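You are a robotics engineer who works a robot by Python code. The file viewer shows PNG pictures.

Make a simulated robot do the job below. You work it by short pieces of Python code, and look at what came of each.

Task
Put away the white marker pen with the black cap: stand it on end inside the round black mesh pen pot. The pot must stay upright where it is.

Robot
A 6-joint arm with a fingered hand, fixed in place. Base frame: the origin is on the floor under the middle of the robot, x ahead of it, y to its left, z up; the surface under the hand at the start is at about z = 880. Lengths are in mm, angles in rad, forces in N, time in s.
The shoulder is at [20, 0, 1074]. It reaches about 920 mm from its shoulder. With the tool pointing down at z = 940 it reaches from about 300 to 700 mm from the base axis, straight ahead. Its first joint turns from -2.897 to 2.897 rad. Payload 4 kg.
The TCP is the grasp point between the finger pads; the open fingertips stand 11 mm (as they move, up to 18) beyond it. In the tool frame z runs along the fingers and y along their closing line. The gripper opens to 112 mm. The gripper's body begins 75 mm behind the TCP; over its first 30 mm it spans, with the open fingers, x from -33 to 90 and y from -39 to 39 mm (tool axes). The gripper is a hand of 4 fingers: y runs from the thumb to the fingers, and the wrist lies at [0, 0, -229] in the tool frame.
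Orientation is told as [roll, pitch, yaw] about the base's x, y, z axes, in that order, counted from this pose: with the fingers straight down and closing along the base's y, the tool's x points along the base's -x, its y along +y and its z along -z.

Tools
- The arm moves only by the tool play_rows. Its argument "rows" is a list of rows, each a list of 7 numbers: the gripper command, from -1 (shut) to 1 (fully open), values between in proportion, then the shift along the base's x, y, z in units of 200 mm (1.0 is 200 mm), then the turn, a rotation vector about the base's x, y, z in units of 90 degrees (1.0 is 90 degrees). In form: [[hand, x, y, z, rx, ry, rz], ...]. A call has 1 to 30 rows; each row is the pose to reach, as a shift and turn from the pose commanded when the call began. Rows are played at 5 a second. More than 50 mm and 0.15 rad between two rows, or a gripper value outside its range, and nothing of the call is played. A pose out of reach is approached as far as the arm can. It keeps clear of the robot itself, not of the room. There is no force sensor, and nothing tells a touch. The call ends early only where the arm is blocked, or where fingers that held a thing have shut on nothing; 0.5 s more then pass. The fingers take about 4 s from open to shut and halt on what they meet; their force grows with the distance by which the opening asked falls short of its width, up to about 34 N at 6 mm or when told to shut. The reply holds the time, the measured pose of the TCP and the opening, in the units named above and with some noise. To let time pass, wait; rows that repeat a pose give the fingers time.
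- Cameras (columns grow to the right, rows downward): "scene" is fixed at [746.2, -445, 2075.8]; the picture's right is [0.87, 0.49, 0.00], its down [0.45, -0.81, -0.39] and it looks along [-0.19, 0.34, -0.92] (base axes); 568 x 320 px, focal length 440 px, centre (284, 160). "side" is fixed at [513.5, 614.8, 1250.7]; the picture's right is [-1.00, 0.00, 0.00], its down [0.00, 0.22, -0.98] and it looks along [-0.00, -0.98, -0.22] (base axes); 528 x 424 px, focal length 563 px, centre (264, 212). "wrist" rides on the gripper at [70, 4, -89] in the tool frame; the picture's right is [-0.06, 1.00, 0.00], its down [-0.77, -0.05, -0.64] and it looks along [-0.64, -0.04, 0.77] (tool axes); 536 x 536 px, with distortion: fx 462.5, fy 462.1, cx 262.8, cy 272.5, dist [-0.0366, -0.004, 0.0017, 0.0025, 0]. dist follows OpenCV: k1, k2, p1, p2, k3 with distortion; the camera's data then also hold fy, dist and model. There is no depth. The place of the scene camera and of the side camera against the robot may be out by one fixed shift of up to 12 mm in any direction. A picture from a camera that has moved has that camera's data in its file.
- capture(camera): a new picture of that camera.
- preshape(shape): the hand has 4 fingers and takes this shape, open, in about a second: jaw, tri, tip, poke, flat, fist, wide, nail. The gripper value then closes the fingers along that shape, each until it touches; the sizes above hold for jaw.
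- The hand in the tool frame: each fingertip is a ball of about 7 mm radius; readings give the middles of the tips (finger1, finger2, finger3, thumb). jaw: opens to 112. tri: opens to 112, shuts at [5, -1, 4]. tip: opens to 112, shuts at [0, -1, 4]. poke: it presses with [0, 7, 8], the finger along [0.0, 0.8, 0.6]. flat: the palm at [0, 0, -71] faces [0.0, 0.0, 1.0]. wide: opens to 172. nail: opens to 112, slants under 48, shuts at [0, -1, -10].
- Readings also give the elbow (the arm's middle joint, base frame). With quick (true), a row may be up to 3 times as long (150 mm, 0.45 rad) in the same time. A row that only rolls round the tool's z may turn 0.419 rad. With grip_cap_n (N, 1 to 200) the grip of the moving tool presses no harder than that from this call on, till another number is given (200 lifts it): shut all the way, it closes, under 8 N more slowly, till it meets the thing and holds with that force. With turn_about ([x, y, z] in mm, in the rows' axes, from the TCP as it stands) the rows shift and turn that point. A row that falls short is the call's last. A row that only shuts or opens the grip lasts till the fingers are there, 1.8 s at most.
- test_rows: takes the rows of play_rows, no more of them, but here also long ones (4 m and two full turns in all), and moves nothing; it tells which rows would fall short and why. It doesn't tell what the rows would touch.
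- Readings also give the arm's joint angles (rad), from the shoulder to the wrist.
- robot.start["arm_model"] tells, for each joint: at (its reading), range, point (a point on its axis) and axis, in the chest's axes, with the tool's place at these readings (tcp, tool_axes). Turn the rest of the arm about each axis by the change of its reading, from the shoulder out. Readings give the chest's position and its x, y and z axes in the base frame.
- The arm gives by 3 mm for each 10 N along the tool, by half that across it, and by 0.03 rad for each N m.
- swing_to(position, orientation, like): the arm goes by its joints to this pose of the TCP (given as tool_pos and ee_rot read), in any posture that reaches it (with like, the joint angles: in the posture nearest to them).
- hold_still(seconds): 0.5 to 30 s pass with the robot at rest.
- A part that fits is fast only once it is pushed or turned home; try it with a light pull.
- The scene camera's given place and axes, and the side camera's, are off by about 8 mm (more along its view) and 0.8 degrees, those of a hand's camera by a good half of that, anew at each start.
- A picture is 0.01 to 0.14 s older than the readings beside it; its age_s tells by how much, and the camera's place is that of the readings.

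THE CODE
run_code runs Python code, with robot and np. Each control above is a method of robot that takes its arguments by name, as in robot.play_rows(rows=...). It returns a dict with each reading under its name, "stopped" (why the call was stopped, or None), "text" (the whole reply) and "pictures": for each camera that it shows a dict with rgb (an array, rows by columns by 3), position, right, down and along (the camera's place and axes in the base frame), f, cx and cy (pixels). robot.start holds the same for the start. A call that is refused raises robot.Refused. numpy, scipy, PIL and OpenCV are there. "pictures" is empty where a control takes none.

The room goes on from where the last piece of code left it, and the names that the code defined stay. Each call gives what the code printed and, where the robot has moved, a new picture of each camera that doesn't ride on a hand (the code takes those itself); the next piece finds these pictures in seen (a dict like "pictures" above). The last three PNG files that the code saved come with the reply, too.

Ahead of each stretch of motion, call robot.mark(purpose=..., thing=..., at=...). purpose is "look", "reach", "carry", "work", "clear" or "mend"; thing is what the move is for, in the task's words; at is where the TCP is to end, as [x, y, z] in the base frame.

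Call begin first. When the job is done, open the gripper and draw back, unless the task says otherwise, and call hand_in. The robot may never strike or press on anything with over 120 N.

Request:
begin()

```text
The code runs in /workdir/runs/start0.
clock: 0.0
tool_pos: [398.9, -18.4, 1262.3]
ee_rot: [0.002, -0.001, 0.0]
gripper_width: 112.2
shape: jaw
fingertips: [[19.3, 62.0, 5.3], [-0.1, 60.7, 5.0], [-18.7, 62.2, 4.5], [-0.2, -63.8, 3.5]]
joint angles: [0.052, 0.106, 0.0, 1.473, -0.014, 1.562, -1.609]
elbow: [98.1, -1.6, 1454.5]
chest position: [0.8, -0.2, 1074.6]
chest axes: [[1.0, 0.0004, 0.0], [-0.0004, 1.0, 0.0], [0.0, 0.0, 1.0]]
at 0 s; pictures: scene, side
```

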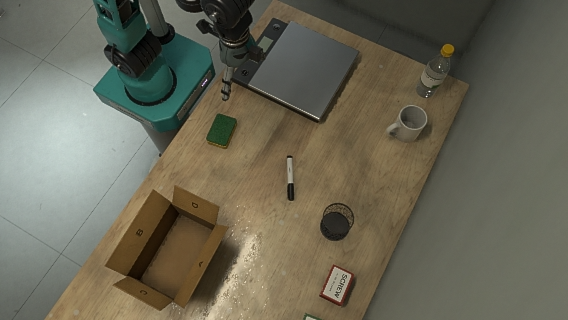

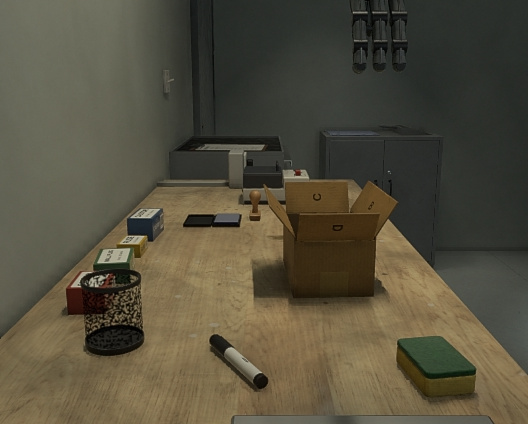

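```python
from PIL import Image
import cv2
print(robot.start.keys())
print(robot.start['arm_model'])
P={}
for c in ['scene','side','wrist']:
    r=robot.capture(camera=c)
    P[c]=r['pictures'][c]
    print(c,{k:v for k,v in P[c].items() if k!='rgb'})
def up(im,box,s,name):
    Image.fromarray(im).crop(box).resize(((box[2]-box[0])*s,(box[3]-box[1])*s),Image.BICUBIC).save(name)
up(P['scene']['rgb'],(260,140,380,260),8,'a.png')
up(P['side']['rgb'],(60,250,300,410),5,'b.png')
up(P['wrist']['rgb'],(0,0,536,536),2,'c.png')
```

```text
dict_keys(['stopped', 'text', 'clock', 'tool_pos', 'ee_rot', 'gripper_width', 'shape', 'fingertips', 'joint angles', 'elbow', 'chest position', 'chest axes', 'pictures', 'arm_model'])
{'at': [0.05271, 0.10594, 0.0, 1.47323, -0.01414, 1.56242, -1.60972], 'range': [[-2.86234, 2.86234], [-1.46608, 2.05949], [0.0, 0.0], [0.03491, 2.56563], [-1.46608, 1.46608], [-2.00713, 2.00713], [-3.00197, 3.00197]], 'point': [[20.0, 0.0, -164.7], [20.0, 0.0, 0.0], [32.3, -0.6, 115.9], [98.0, -4.1, 382.4], [321.9, -15.9, 417.7], [399.5, -18.9, 417.1], [399.5, -18.9, 347.1]], 'axis': [[0.0, 0.0, -1.0], [0.0526, 0.9986, 0.0], [0.0, 0.0, 0.0], [0.0526, 0.9986, 0.0], [-0.0084, 0.0004, -1.0], [0.0386, 0.9993, 0.0001], [0.0001, 0.0001, -1.0]], 'slides': [False, False, False, False, False, False, False], 'tcp': [399.5, -18.9, 188.4], 'tool_axes': [[-1.0, -0.0004, -0.0001], [-0.0004, 1.0, 0.0001], [0.0001, 0.0001, -1.0]]}
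scene {'position': array([ 746.2, -445. , 2075.8]), 'right': array([0.8742, 0.4856, 0.    ]), 'down': array([ 0.4473, -0.8052, -0.3893]), 'along': array([-0.1891,  0.3403, -0.9211]), 'f': 439.6, 'cx': 284.0, 'cy': 160.0, 'age_s': 0.095}
side {'position': array([ 513.5,  614.8, 1250.7]), 'right': array([-1.    ,  0.0044,  0.    ]), 'down': array([ 0.001 ,  0.2204, -0.9754]), 'along': array([-0.0043, -0.9754, -0.2204]), 'f': 563.3, 'cx': 264.0, 'cy': 212.0, 'age_s': 0.069}
wrist {'position': array([ 329.9,  -13.1, 1352.5]), 'right': array([ 6.31e-02,  9.98e-01, -8.00e-04]), 'down': array([ 0.7659, -0.0478,  0.6412]), 'along': array([ 0.6399, -0.041 , -0.7673]), 'f': 462.5, 'cx': 262.8, 'cy': 272.5, 'fy': 462.1, 'dist': array([-0.0366, -0.004 ,  0.0017,  0.0025,  0.    ]), 'model': 'radial', 'age_s': 0.073}
at 0 s; pictures: a.png, b.png, c.png
```

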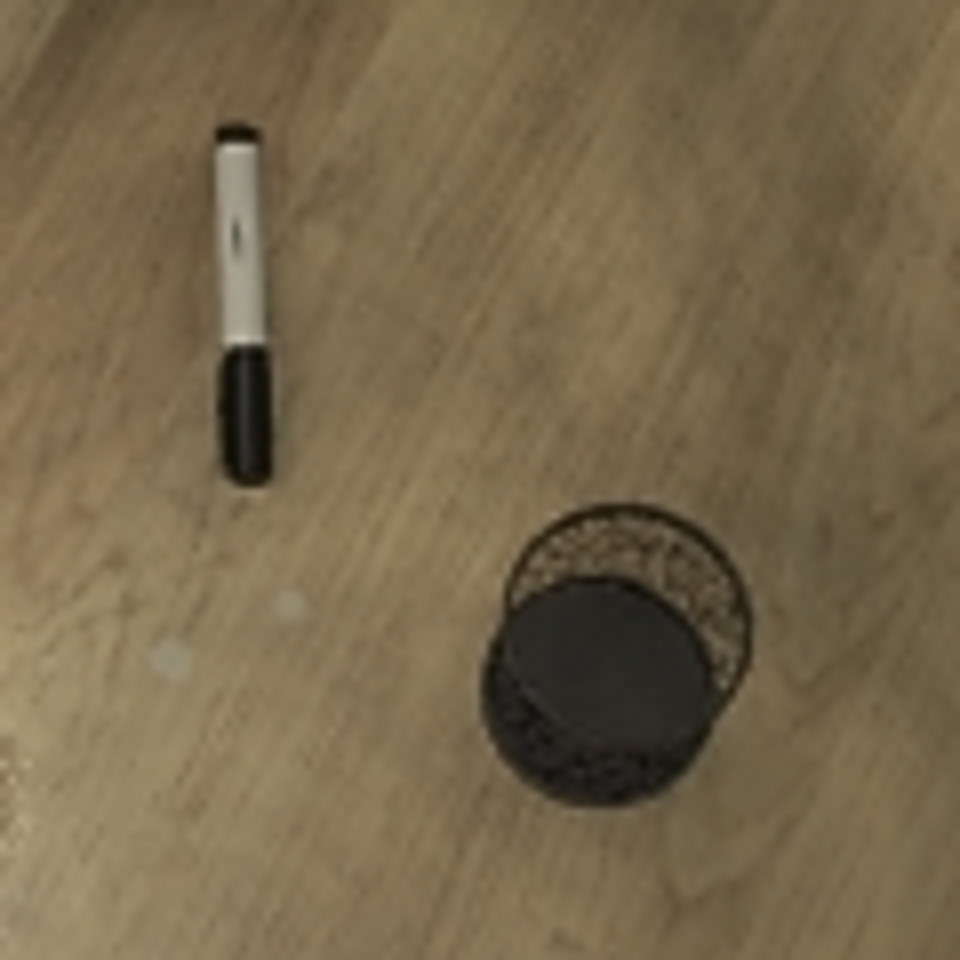

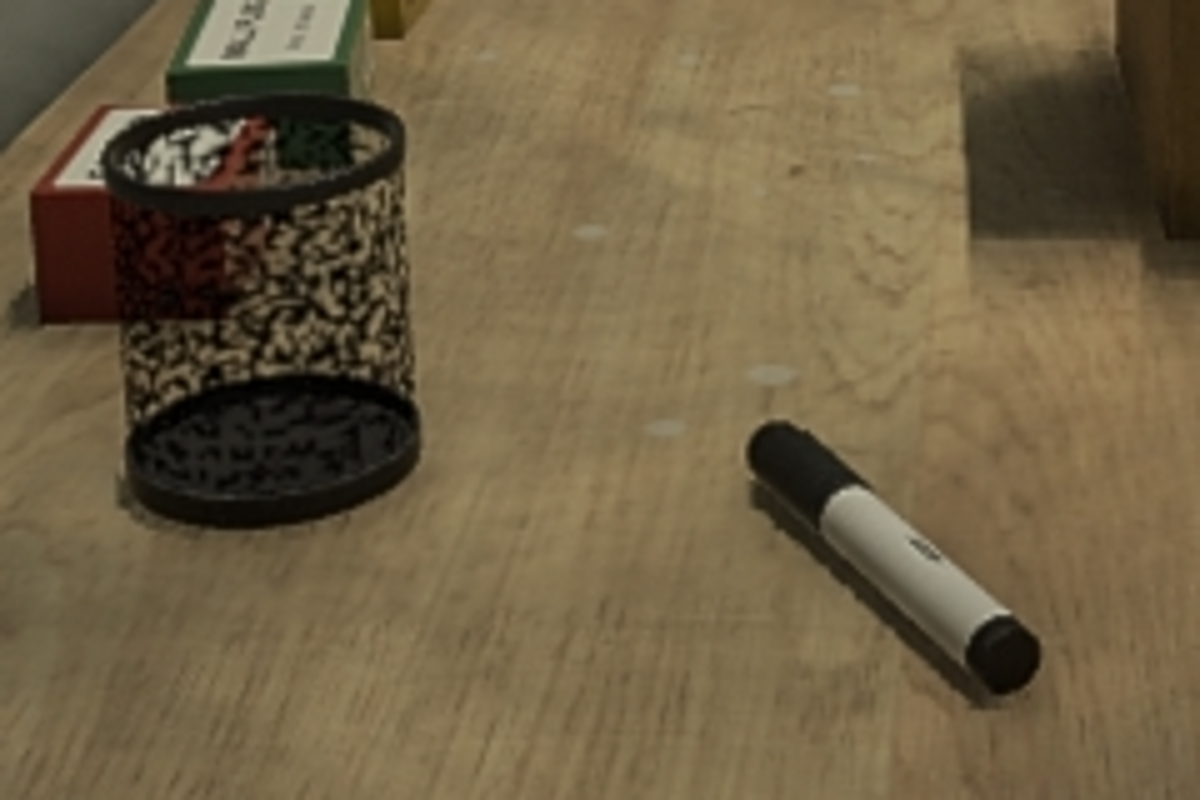

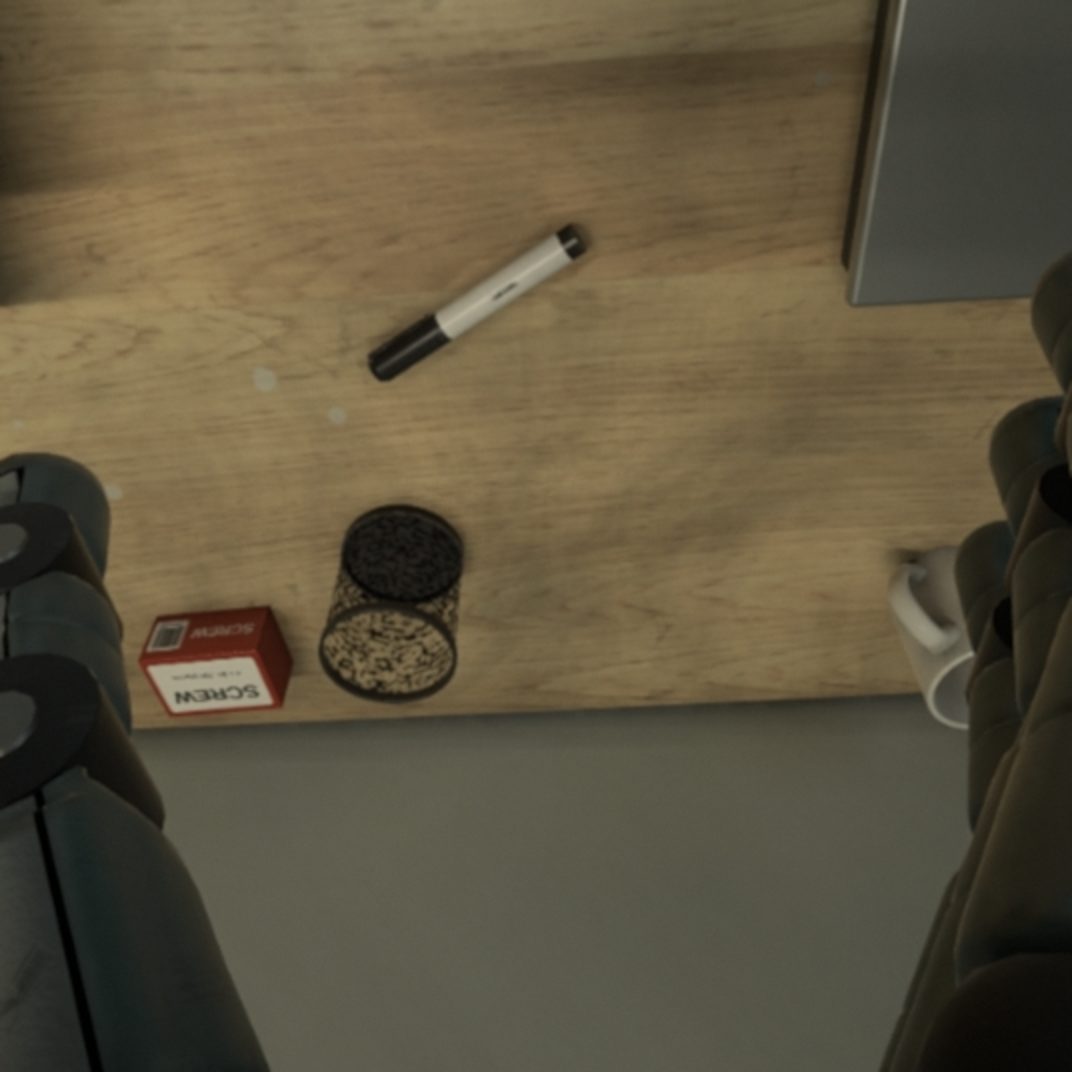

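```python
def ray(p,u,v):
    if 'dist' in p:
        K=np.array([[p['f'],0,p['cx']],[0,p['fy'],p['cy']],[0,0,1]])
        x,y=cv2.undistortPoints(np.array([[[u,v]]],float),K,np.array(p['dist']))[0,0]
    else:
        x=(u-p['cx'])/p['f'];y=(v-p['cy'])/p['f']
    d=x*np.array(p['right'])+y*np.array(p['down'])+np.array(p['along'])
    return np.array(p['position']),d/np.linalg.norm(d)
def proj(p,X):
    d=np.array(X,float)-p['position']
    c=np.array([d@p['right'],d@p['down'],d@p['along']])
    if 'dist' in p:
        K=np.array([[p['f'],0,p['cx']],[0,p['fy'],p['cy']],[0,0,1]])
        return cv2.projectPoints(c.reshape(1,1,3),np.zeros(3),np.zeros(3),K,np.array(p['dist']))[0].ravel()
    return np.array([p['cx']+p['f']*c[0]/c[2],p['cy']+p['f']*c[1]/c[2]])
def onz(p,u,v,z):
    o,d=ray(p,u,v);return o+d*(z-o[2])/d[2]
def tri(rs):
    A=np.zeros((3,3));b=np.zeros(3)
    for o,d in rs:
        M=np.eye(3)-np.outer(d,d);A+=M;b+=M@o
    X=np.linalg.solve(A,b)
    return X,[round(float(np.linalg.norm(np.cross(X-o,d))),1) for o,d in rs]
sc=lambda u,v:(260+u/8,140+v/8)
si=lambda u,v:(60+u/5,250+v/5)
wr=lambda u,v:(u/2,v/2)
pts={'tail':(sc(238,130),si(1004,655),wr(578,237)),
'capend':(sc(248,482),si(775,450),wr(375,368)),
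'capjoin':(sc(245,346),si(848,515),wr(443,326)),
'spot1':(sc(170,660),si(771,375),wr(264,379)),
'spot2':(sc(290,605),si(664,428),wr(337,415)),
'rim':(sc(628,622),si(254,150),wr(388,651)),
'base':(sc(600,692),si(273,452),wr(403,553))}
np.set_printoptions(precision=1,suppress=True)
for k,(a,b,c) in pts.items():
    rs=[ray(P['scene'],*a),ray(P['side'],*b),ray(P['wrist'],*c)]
    print(k,*tri(rs),'| side+wrist',*tri(rs[1:]),'| sc+side',*tri(rs[:2]))
    z={'spot1':880,'spot2':880,'rim':975,'base':885}.get(k,889)
    print('    ',onz(P['scene'],*a,z),onz(P['side'],*b,z),onz(P['wrist'],*c,z))
```

```text
tail [512.2   3.4 903.9] [3.7, 2.9, 5.6] | side+wrist [511.1   0.6 902.4] [3.8, 3.8] | sc+side [514.8   5.3 906.8] [0.2, 0.2]
     [511.5  12.1 889. ] [514.7 -26.3 889. ] [512.4   1.8 889. ]
capend [ 578.2 -110.7  902.4] [4.0, 1.7, 4.3] | side+wrist [ 576.6 -112.4  902. ] [2.4, 2.4] | sc+side [ 580.1 -109.4  904.6] [1.8, 1.8]
     [ 579.7 -104.7  889. ] [ 581.3 -142.7  889. ] [ 580.9 -114.6  889. ]
capjoin [554.5 -68.8 904.6] [3.9, 1.7, 4.8] | side+wrist [553.8 -72.  902.7] [2.6, 2.6] | sc+side [556.4 -66.4 906.8] [0.7, 0.7]
     [554.3 -60.6 889. ] [ 557.9 -101.9  889. ] [557.7 -73.2 889. ]
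spot1 [ 584.8 -177.   895. ] [3.4, 2.0, 4.0] | side+wrist [ 583.1 -178.   895.1] [2.6, 2.6] | sc+side [ 586.6 -176.3  897.1] [1.5, 1.5]
     [ 585.8 -172.2  880. ] [ 588.6 -215.2  880. ] [ 588.5 -182.5  880. ]
spot2 [ 611.9 -140.1  894.8] [3.2, 2.5, 4.6] | side+wrist [ 610.6 -141.5  894.5] [3.2, 3.2] | sc+side [ 613.9 -139.2  897.4] [1.0, 1.0]
     [ 612.9 -134.5  880. ] [ 617.9 -176.7  880. ] [ 615.7 -144.6  880. ]
rim [ 718.5 -116.7  986.1] [3.6, 4.3, 6.4] | side+wrist [ 716.6 -117.6  986.2] [5.1, 5.1] | sc+side [ 720.7 -116.3  990.4] [1.1, 1.1]
     [ 721.3 -111.3  975. ] [ 731.8 -159.8  975. ] [ 720.9 -119.4  975. ]
base [ 718.8 -116.8  897.4] [4.0, 3.5, 5.9] | side+wrist [ 717.  -118.1  897.3] [4.4, 4.4] | sc+side [ 720.9 -116.   901.3] [1.3, 1.3]
     [ 721.9 -111.   885. ] [ 729.2 -150.3  885. ] [ 721.6 -119.8  885. ]
at 0 s; pictures: none, as the robot has not moved
```

```python
from scipy.spatial.transform import Rotation as Rot, Slerp
R0=np.array([[-1,0,0],[0,1,0],[0,0,-1.]])
def Rof(rpy): return Rot.from_euler('xyz',rpy).as_matrix()@R0
cmd={'p':np.array([399.5,-18.7,1262.4]),'R':R0.copy(),'w':112.}
def mkrows(poses,base=None):
    base=base or cmd
    rows=[]
    for p,R,w in poses:
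        rv=Rot.from_matrix(R@base['R'].T).as_rotvec()
        rows.append([float(np.clip(w/56-1,-1,1)),*map(float,(np.array(p)-base['p'])/200),*map(float,rv/(np.pi/2))])
    return rows
def slerp(Ra,Rb,t): return Rot.from_rotvec(Rot.from_matrix(Rb@Ra.T).as_rotvec()*t).as_matrix()@Ra
def Rlevel(az,b=0):
    H=np.array([np.cos(az),np.sin(az),0]);U=np.array([0,0,1.])
    z=H*np.cos(b)-U*np.sin(b);x=U*np.cos(b)+H*np.sin(b)
    return np.c_[x,np.cross(z,x),z]
Rg=Rof([0,0,np.radians(-59.5)])
Rp=Rlevel(np.radians(-5))
poses=[([525,-21,985],Rg,42),([525,-21,900],Rg,30),([525,-21,960],Rg,18)]
for t in (.25,.5,.75,1):
    poses.append((np.array([525,-21,1040])*(1-t)+t*np.array([719,-117,1140]),slerp(Rg,Rp,t),18))
poses.append(([719,-117,1010],Rp,18))
poses.append(([620,-108,1060],Rp,50))
print(robot.test_rows(rows=mkrows(poses))['text'])
# fingertip check of fixed cameras
s=robot.start
Rs=Rof(s['ee_rot'])
tips=[np.array(s['tool_pos'])+Rs@np.array(t) for t in s['fingertips']]
def overlay(p,Xs,box,sx,name):
    im=np.array(Image.fromarray(p['rgb']).crop(box).resize(((box[2]-box[0])*sx,(box[3]-box[1])*sx),Image.BICUBIC))
    im=np.clip(255*(im/255.)**0.7,0,255).astype(np.uint8)
    for X in Xs:
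        u=(proj(p,X)-box[:2])*sx
        cv2.circle(im,(int(u[0]),int(u[1])),3,(255,0,0),-1)
    Image.fromarray(im).save(name)
overlay(P['side'],tips,(330,0,430,90),9,'a.png')
overlay(P['scene'],tips,(190,20,290,120),9,'b.png')
```

```text
would fall short: row 7 (row 7: the arm can't take that pose from this posture; short by 48.0 mm and 4.59 rad; another posture of the arm reaches the last pose)
fingertips at the last pose, as now bent (base frame): [[620.0, -170.0, 1079.0], [620.0, -170.0, 1060.0], [620.0, -170.0, 1041.0], [629.0, -45.0, 1060.0]]
at 0 s; pictures: scene, side, a.png, b.png
```

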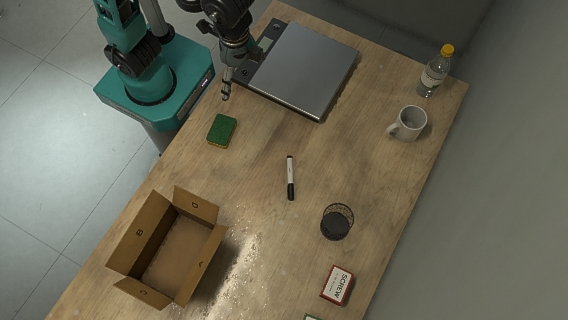

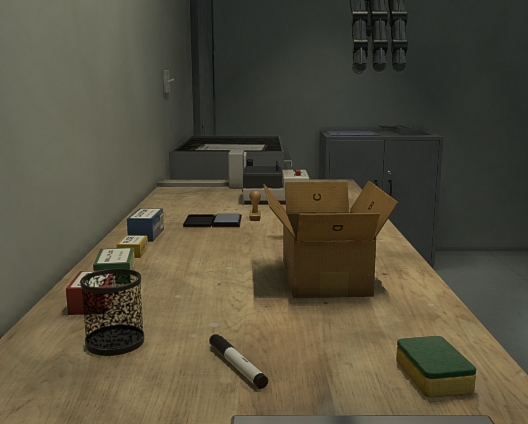

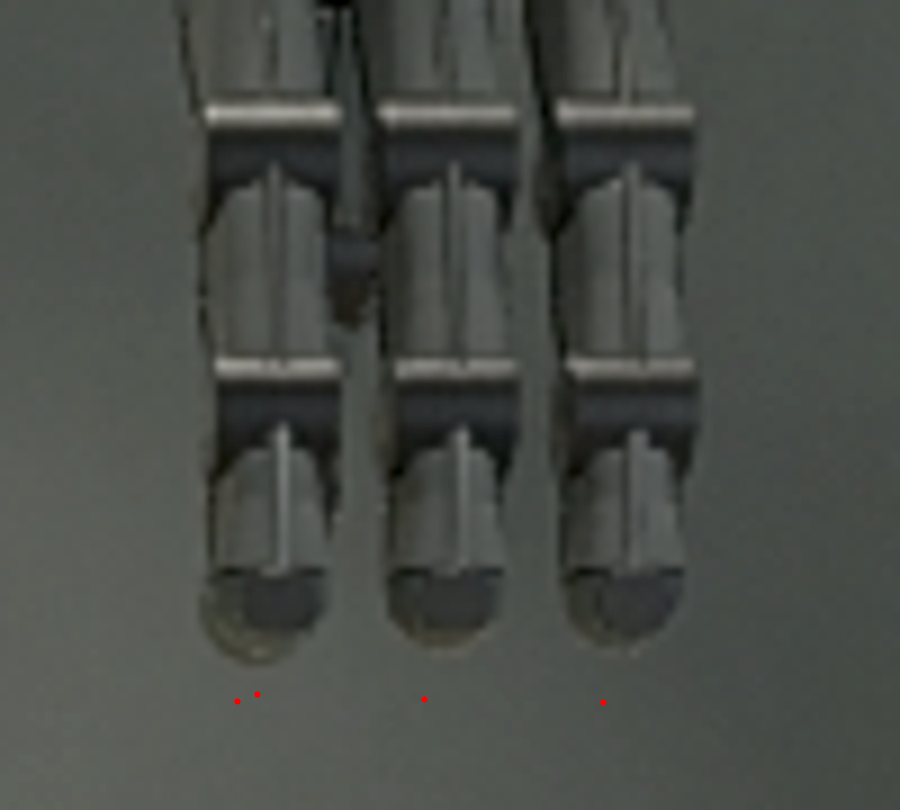

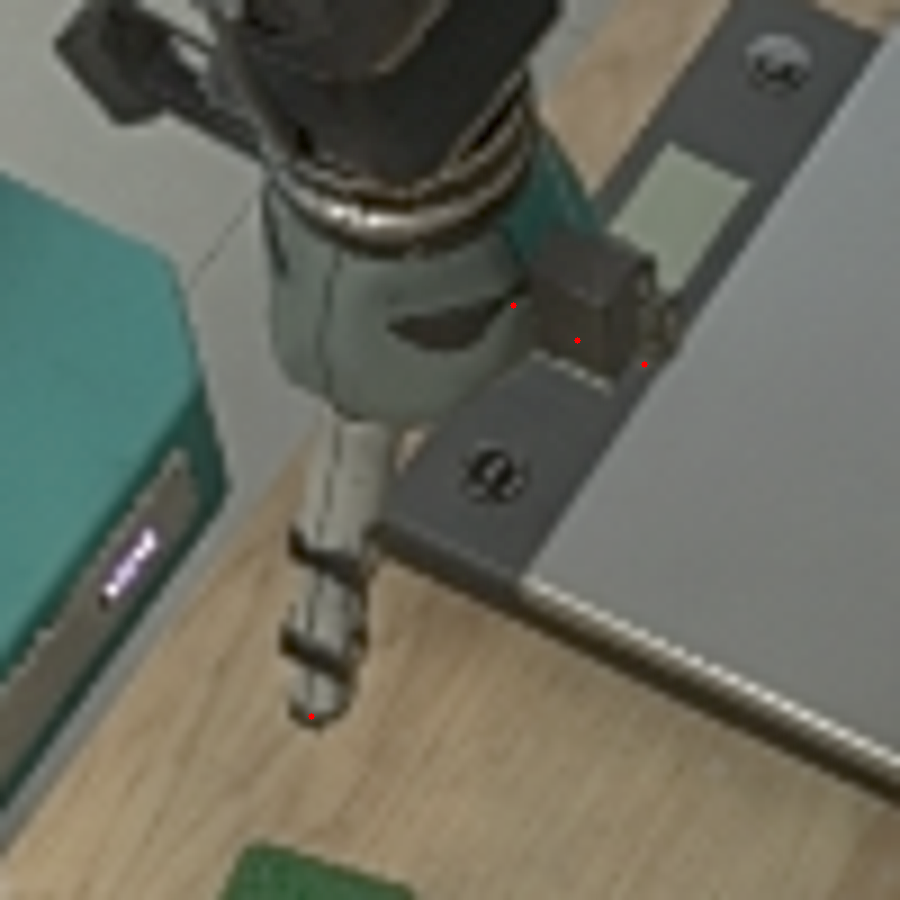

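```python
from scipy.optimize import least_squares
am=robot.start['arm_model']
CH=np.array([0,0,1074.])
def fk(q,full=False):
    T=np.eye(4);pts=[]
    for i in range(7):
        a=np.array(am['axis'][i]);p=np.array(am['point'][i])
        pts.append((T@np.r_[p,1])[:3]+CH)
        if np.linalg.norm(a)<.5: continue
        R=Rot.from_rotvec(a/np.linalg.norm(a)*(q[i]-am['at'][i])).as_matrix()
        M=np.eye(4);M[:3,:3]=R;M[:3,3]=p-R@p;T=T@M
    p=(T@np.r_[am['tcp'],1])[:3]+CH;R=T[:3,:3]@np.array(am['tool_axes']).T
    return (p,R,pts) if full else (p,R)
def ik(p,R,q0):
    def f(q):
        pp,RR=fk(q);return np.r_[(pp-p)/200,Rot.from_matrix(RR@R.T).as_rotvec(),q[2]]
    return least_squares(f,q0).x
q=np.array(am['at'])
for p,R,w in poses:
    q=ik(np.array(p),R,q);pt=fk(q,True)[2]
    print([round(x,2) for x in q.tolist()],pt[3],pt[4],pt[5])
def unwrap(rows):
    prev=np.zeros(3)
    for r in rows:
        v=np.array(r[4:]);n=np.linalg.norm(v)
        if n>1e-6:
            alt=v/n*(n-4)
            if np.linalg.norm(alt-prev)<np.linalg.norm(v-prev): v=alt
        r[4:]=v.tolist();prev=v
    return rows
rows=unwrap(mkrows(poses));print(np.array(rows).round(2).tolist())
print(robot.test_rows(rows=rows)['text'])
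```

```text
[0.04, 0.59, -0.0, 1.66, -0.0, 0.89, -0.57] [ 267.9  -10.3 1375.3] [ 464.8  -18.5 1262.7] [ 525.   -21.  1213.7]
[0.04, 0.73, -0.0, 1.73, -0.0, 0.68, -0.57] [ 306.1  -11.9 1339.2] [ 476.   -19.  1188.9] [ 525.   -21.  1128.7]
[0.04, 0.63, -0.0, 1.69, -0.0, 0.82, -0.57] [ 278.6  -10.7 1366.1] [ 468.   -18.6 1241.4] [ 525.   -21.  1188.7]
[0.32, 0.53, -0.0, 1.59, -0.56, 0.72, 0.0] [ 237.1  -72.6 1390.1] [ 436.4 -139.3 1304.3] [ 502.6 -117.8 1269.9]
[0.46, 0.56, -0.0, 1.71, -0.76, 0.22, 0.32] [ 233.  -106.  1383.4] [ 408.2 -193.2 1268.5] [ 470.8 -164.8 1232.3]
[0.45, 0.61, -0.0, 1.83, -0.76, -0.38, 0.62] [ 248.6 -110.8 1370.3] [ 403.7 -185.9 1222.5] [ 459.5 -153.5 1179.3]
[0.24, 0.67, 0.0, 1.82, -0.26, -0.91, 1.37] [ 282.2  -65.3 1355.7] [ 442.3 -105.1 1199.8] [ 491.2  -97.1 1140. ]
[0.28, 0.95, 0.0, 1.81, -0.49, -1.15, 1.12] [ 345.2  -93.2 1268.7] [ 457.  -125.2 1073.8] [ 491.2  -97.1 1010. ]
[0.43, 0.87, 0.0, 2.2, -1.39, -1.22, 0.2] [ 311.9 -135.1 1295. ] [ 359.2 -157.  1074.1] [ 392.2  -88.1 1060. ]
[[-0.25, 0.63, -0.01, -1.39, 0.0, 0.0, -0.66], [-0.46, 0.63, -0.01, -1.81, 0.0, 0.0, -0.66], [-0.68, 0.63, -0.01, -1.51, 0.0, 0.0, -0.66], [-0.68, 0.87, -0.13, -0.99, 0.32, -0.01, -0.91], [-0.68, 1.11, -0.25, -0.86, 0.66, -0.03, -1.13], [-0.68, 1.36, -0.37, -0.74, 1.04, -0.05, -1.31], [-0.68, 1.6, -0.49, -0.61, 1.44, -0.06, -1.44], [-0.68, 1.6, -0.49, -1.26, 1.44, -0.06, -1.44], [-0.11, 1.1, -0.45, -1.01, 1.44, -0.06, -1.44]]
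every row is in reach
fingertips at the last pose, as now bent (base frame): [[620.0, -170.0, 1079.0], [620.0, -170.0, 1060.0], [620.0, -170.0, 1041.0], [629.0, -45.0, 1060.0]]
at 0 s; pictures: scene, side
```

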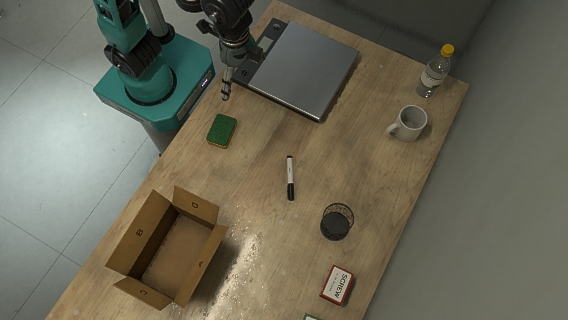

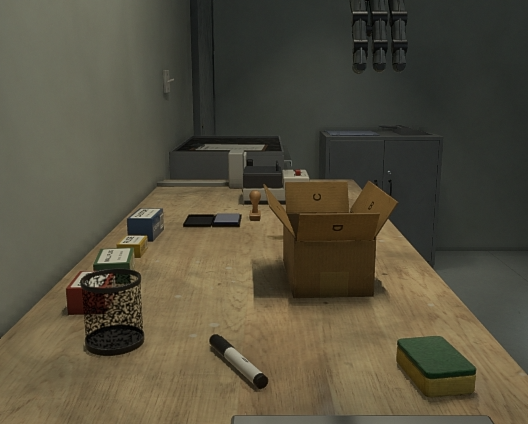

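```python
def play(poses,**kw):
    rows=unwrap(mkrows(poses))
    r=robot.play_rows(rows=rows,**kw)
    p,R,w=poses[-1];cmd.update(p=np.array(p,float),R=R.copy(),w=w)
    print(r['text']);return r
def ease(t): return t*t*(3-2*t)
def line(p,R,w,n,start=None):
    s=start or cmd
    return [(s['p']+(np.array(p)-s['p'])*ease(i/n),slerp(s['R'],R,ease(i/n)),s['w']+(w-s['w'])*i/n) for i in range(1,n+1)]
def caps():
    out={}
    for c in ['scene','side','wrist']:
        r=robot.capture(camera=c);out[c]=r['pictures'][c]
    return out,r
tgt=[526,-21,950]
robot.mark(purpose='reach',thing='white marker pen with the black cap',at=[526,-21,898])
r1=play(line(tgt,Rg,42,14))
P1,c1=caps()
print(c1['text'])
up(P1['wrist']['rgb'],(0,0,536,536),2,'c.png')
def tipsof(s): return [np.array(s['tool_pos'])+Rof(s['ee_rot'])@np.array(t) for t in s['fingertips']]
overlay(P1['side'],tipsof(r1),(190,270,320,400),8,'a.png')
```

```text
clock: 3.3
tool_pos: [527.0, -18.7, 951.4]
ee_rot: [0.0, -0.002, -1.037]
gripper_width: 44.4
shape: jaw
fingertips: [[19.1, 28.3, 4.5], [0.2, 28.4, 3.3], [-18.5, 28.2, 3.6], [-0.2, -30.5, 2.8]]
joint angles: [0.037, 0.648, 0.0, 1.688, 0.002, 0.806, -0.571]
elbow: [282.9, -11.1, 1361.9]
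joints allow a turn about the tool's z of: [3.491, -2.443]
chest position: [0.8, -0.2, 1074.6]
chest axes: [[1.0, 0.0, 0.0], [0.0, 1.0, 0.0], [0.0, 0.0, 1.0]]
taken
at 3 s; pictures: scene, side, c.png, a.png
```

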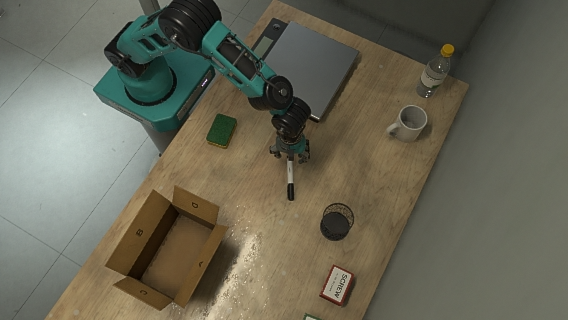

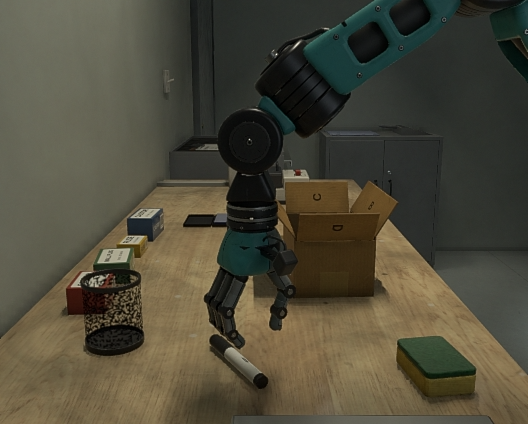

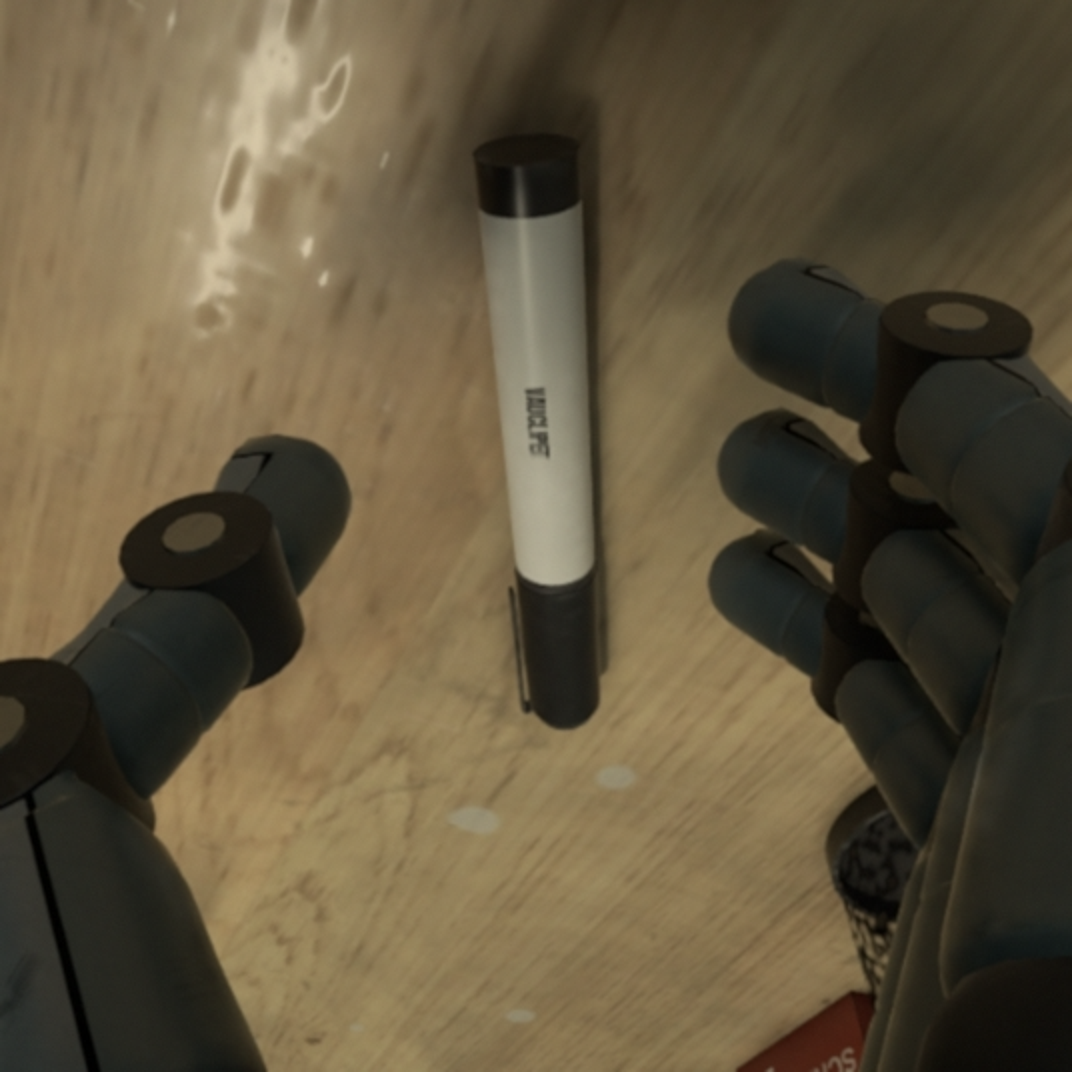

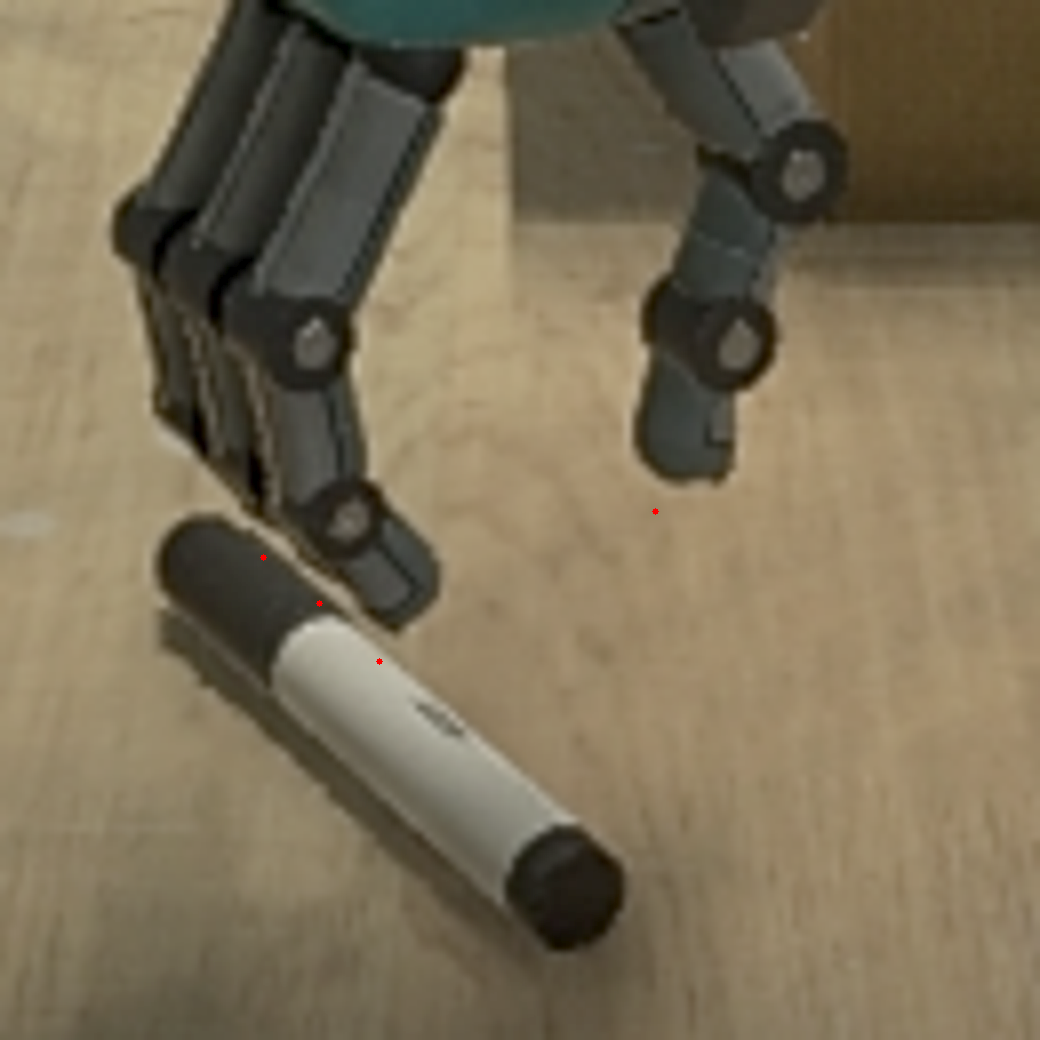

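```python
overlay(P1['wrist'],tipsof(r1),(100,50,460,430),3,'a.png')
def adj(p,d):
    q=dict(p);A=np.c_[p['right'],p['down'],p['along']]
    q['position']=p['position']+A@d[:3]
    B=A@Rot.from_rotvec(d[3:]).as_matrix()
    q['right'],q['down'],q['along']=B.T
    return q
obs=[] # cam kind, picture, point name or xyz, uv, sigma
for k,(a,b,c) in pts.items():
    if k in('capend',): continue
    obs+= [('scene',P['scene'],k,a,.7),('side',P['side'],k,b,.7),('wrist',P['wrist'],k,c,.9)]
obs+=[('wrist',P1['wrist'],'spot1',wr(474,820),1),('wrist',P1['wrist'],'spot2',wr(616,777),1),('wrist',P1['wrist'],'tail',wr(526,151),1.2),('wrist',P1['wrist'],'capjoin',wr(555,564),2)]
t0=tipsof(robot.start);t1=tipsof(r1)
for X,u in zip(t1,[(792,322),(774,465),(760,582),(291,496)]): obs.append(('wrist',P1['wrist'],X,wr(*u),3))
for X,u in zip(t0,[(622,590),(445,590),(270,590),(257,608)]): obs.append(('side',P['side'],X,(330+u[0]/9,u[1]/9),1))
obs.append(('side',P1['side'],t1[0],(190+394/8,270+577/8),1))
obs.append(('side',P1['side'],t1[3],(190+682/8,270+437/8),1))
obs.append(('scene',P['scene'],t0[3],(190+320/9,20+698/9),.8))
names=['tail','capjoin','spot1','spot2','rim','base']
X0={k:tri([ray(P['scene'],*pts[k][0]),ray(P['side'],*pts[k][1])])[0] for k in names}
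def solve():
    ci={'scene':0,'side':6,'wrist':12}
    def f(x):
        r=[]
        for c,p,k,uv,s in obs:
            X=x[18+3*names.index(k):][:3] if isinstance(k,str) else k
            r+=list((proj(adj(p,x[ci[c]:ci[c]+6]),X)-uv)/s)
        for c,(st,sr) in {'scene':(9,.01),'side':(9,.01),'wrist':(3,.006)}.items():
            r+=list(x[ci[c]:ci[c]+3]/st)+list(x[ci[c]+3:ci[c]+6]/sr)
        g=lambda k:x[18+3*names.index(k):][:3]
        r.append((g('spot1')[2]-g('spot2')[2])/.1)
        r+=list((g('rim')-g('base'))[:2]/.5)
        return np.array(r)
    s=least_squares(f,np.r_[np.zeros(18),np.concatenate([X0[k] for k in names])],x_scale='jac')
    sd=np.sqrt(np.diag(np.linalg.inv(s.jac.T@s.jac)))
    for i,k in enumerate(names): print(k,s.x[18+3*i:][:3],sd[18+3*i:][:3])
    D={c:s.x[i:i+6] for c,i in ci.items()}
    for c in D: print(c,D[c][:3],np.degrees(D[c][3:]))
    print('res',s.fun)
    return D,{k:s.x[18+3*i:][:3] for i,k in enumerate(names)}
D,XX=solve()
W1=adj(P1['wrist'],D['wrist'])
zt=XX['spot1'][2]
for a,b in [((475,160),(579,150)),((481,215),(582,205)),((515,565),(594,558)),((517,590),(596,585)),((530,690),(599,690))]:
    A=onz(W1,*wr(*a),zt+9.5);B=onz(W1,*wr(*b),zt+9.5);print((A+B)/2,np.linalg.norm(A-B))
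print('cap end top',onz(W1,*wr(566,729),zt+17))
print(fk(r1['joint angles'])[0])
```

```text
tail [515.9   0.5 890.7] [0.5 0.7 1.5]
capjoin [559.7 -73.3 890.5] [0.8 1.3 1.5]
spot1 [ 590.2 -182.6  880.6] [0.9 1.7 1.4]
spot2 [ 617.7 -145.   880.6] [0.9 1.5 1.4]
rim [ 725.2 -121.3  974.5] [1.2 1.6 1.5]
base [ 725.3 -121.3  884.3] [1.2 1.7 1.8]
scene [-1.1 -2.5 -6.1] [-0.6 -0.   0.1]
side [3.6 8.7 0.9] [-0.3 -0.5 -0.1]
wrist [-2.3  2.8  3.6] [0.  0.1 0.3]
res [-0.2  0.1  1.1  0.1 -0.3  0.2  0.1  1.  -0.6 -0.7  0.5 -0.7  0.4 -0.
 -0.4 -0.1  0.  -0.7  0.4  0.  -0.   0.2  0.1 -0.4 -0.1  0.2  0.2  0.6
 -0.   0.9 -0.3 -0.3  0.3  0.2 -0.   0.3 -0.1  0.2 -0.   0.2  0.4  0.1
 -0.2 -0.3 -0.9 -0.3 -0.2  0.3 -0.5 -0.4  0.6  0.6  0.   0.4 -0.3  0.1
  0.5 -0.5  0.4 -0.1 -0.1  0.3 -1.4 -0.3 -0.2 -0.9 -0.1 -0.3 -0.7 -1.
 -0.   0.2  0.4  1.   0.1 -0.5 -0.9 -0.1 -0.8  0.9  1.2  0.1  0.3  0.8
 -0.  -0.2  0. ]
[516.2  -0.2 890.1] 16.418333300789428
[520.8  -7.7 890.1] 16.53803779563168
[559.6 -73.3 890.1] 17.041561519226654
[563.6 -79.8 890.1] 17.41366959393114
[ 581.2 -108.9  890.1] 16.81839762063523
cap end top [ 583.9 -113.8  897.6]
[527.  -19.2 950.5]
at 3 s; pictures: a.png
```

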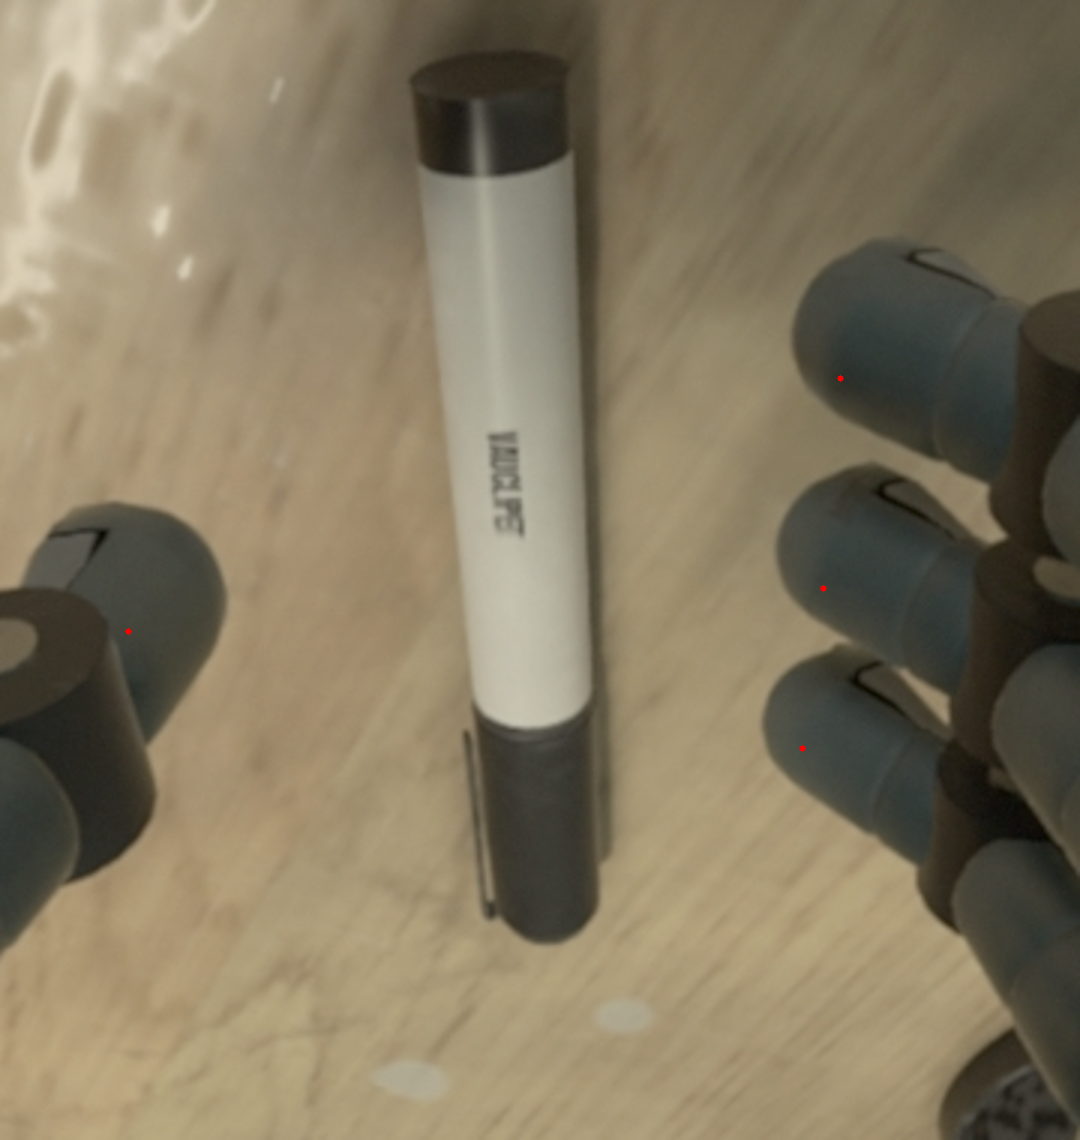

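```python
cmd['p']=np.array([527.,-18.9,951.2])
Rg=Rof([0,0,np.radians(-59.2)])
robot.mark(purpose='reach',thing='white marker pen with the black cap',at=[529,-20.3,892.5])
r2=play(line([529,-20.3,892.5],Rg,29,6))
P2,_=caps()
up(P2['wrist']['rgb'],(0,0,536,536),2,'c.png')
overlay(adj(P2['side'],D['side']),tipsof(r2),(190,300,310,420),8,'a.png')
```

```text
clock: 5.0
tool_pos: [530.1, -22.5, 891.4]
ee_rot: [-0.002, -0.002, -1.037]
gripper_width: 27.4
shape: jaw
fingertips: [[19.6, 20.1, 3.9], [0.1, 19.8, 4.1], [-19.4, 19.9, 4.1], [-0.3, -19.1, 1.9]]
joint angles: [0.042, 0.75, 0.0, 1.716, 0.002, 0.674, -0.576]
elbow: [311.9, -11.5, 1332.0]
joints allow a turn about the tool's z of: [3.491, -2.269]
chest position: [0.8, -0.2, 1074.6]
chest axes: [[1.0, 0.0, 0.0], [0.0, 1.0, 0.0], [0.0, 0.0, 1.0]]
at 5 s; pictures: scene, side, c.png, a.png
```

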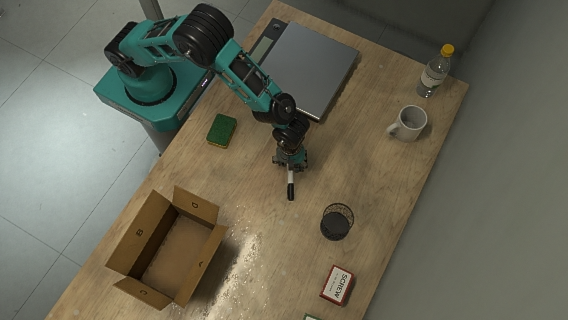

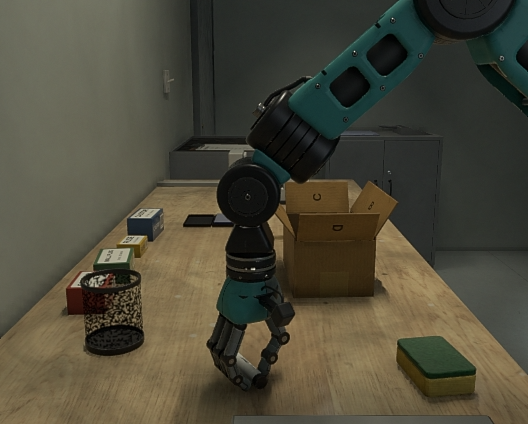

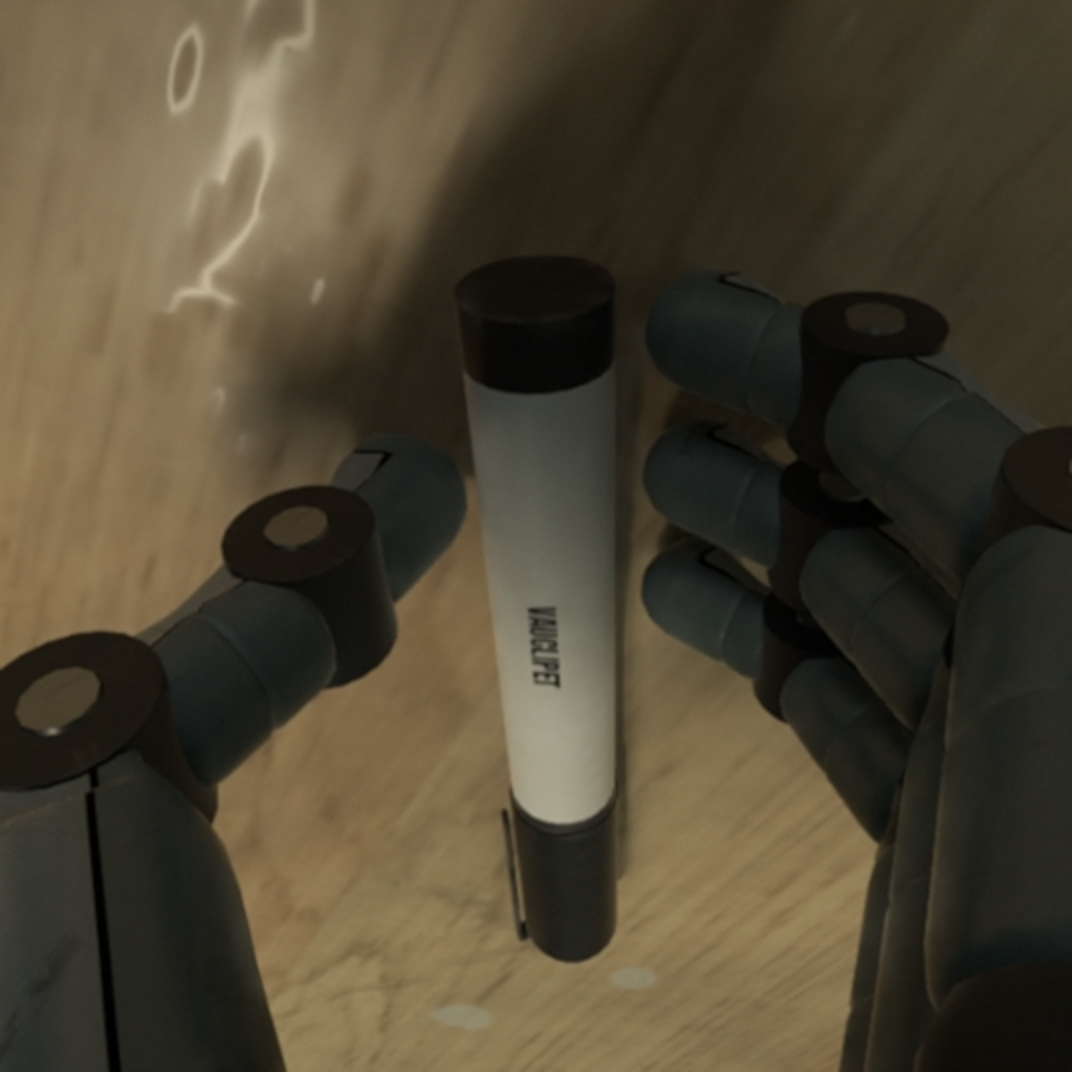

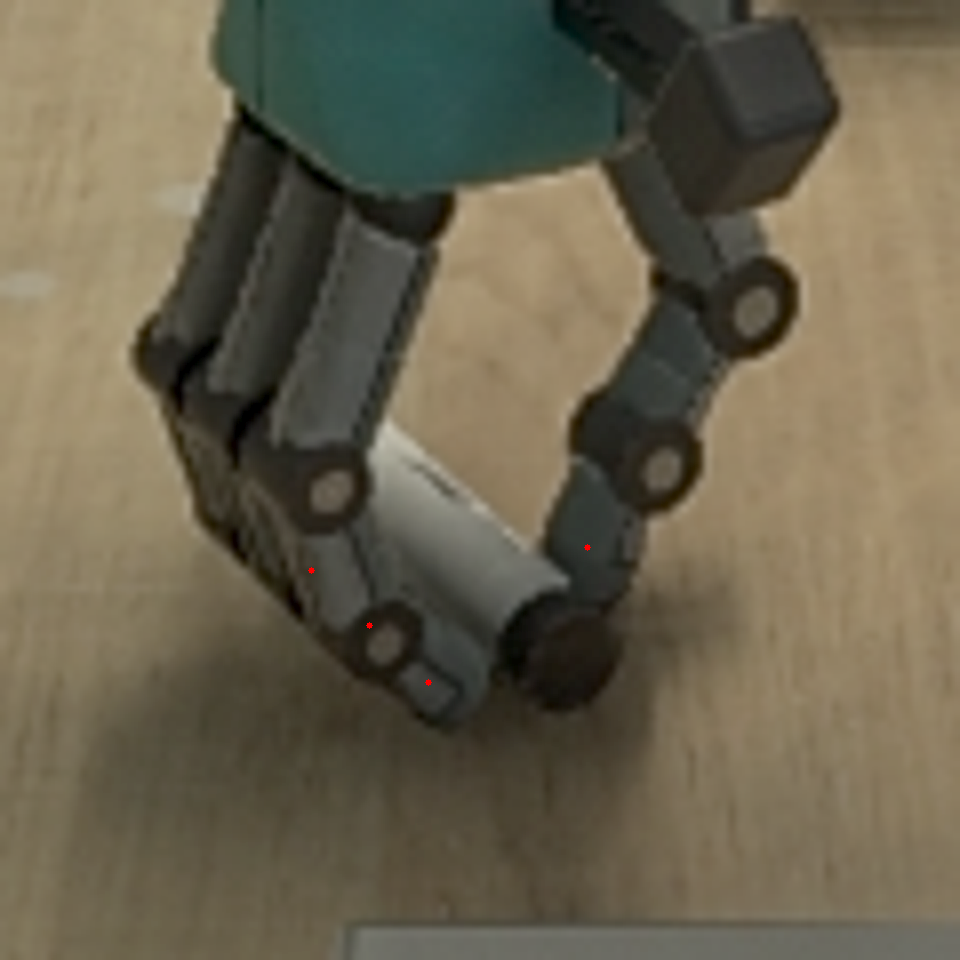

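```python
robot.mark(purpose='reach',thing='white marker pen with the black cap',at=[529,-20.3,892.5])
r3=play([(cmd['p'],cmd['R'],0)],grip_cap_n=14)
P3,_=caps()
up(P3['wrist']['rgb'],(0,0,536,536),2,'c.png')
# pot size, by overlay
th=np.linspace(0,2*np.pi,24,endpoint=False)
ring=lambda c,r,z:[[c[0]+r*np.cos(t),c[1]+r*np.sin(t),z] for t in th]
overlay(adj(P['side'],D['side']),ring((725.2,-121.3),41,977)+ring((725.2,-121.3),41,880.5),(70,260,160,365),9,'a.png')
overlay(adj(P['wrist'],D['wrist']),ring((725.2,-121.3),41,977)+ring((725.2,-121.3),41,880.5),(140,240,250,360),8,'b.png')
```

```text
clock: 6.5
tool_pos: [530.4, -22.3, 891.8]
ee_rot: [0.0, -0.002, -1.037]
gripper_width: 13.3
shape: jaw
fingertips: [[18.9, 13.0, 3.8], [-0.6, 13.2, 3.4], [-18.9, 12.1, 3.4], [0.9, -14.5, 3.1]]
joint angles: [0.042, 0.75, 0.0, 1.716, 0.002, 0.675, -0.576]
elbow: [311.9, -11.5, 1332.0]
joints allow a turn about the tool's z of: [3.491, -2.269]
chest position: [0.8, -0.2, 1074.6]
chest axes: [[1.0, 0.0, 0.0], [0.0, 1.0, 0.0], [0.0, 0.0, 1.0]]
at 6 s; pictures: scene, side, c.png, a.png, b.png
```

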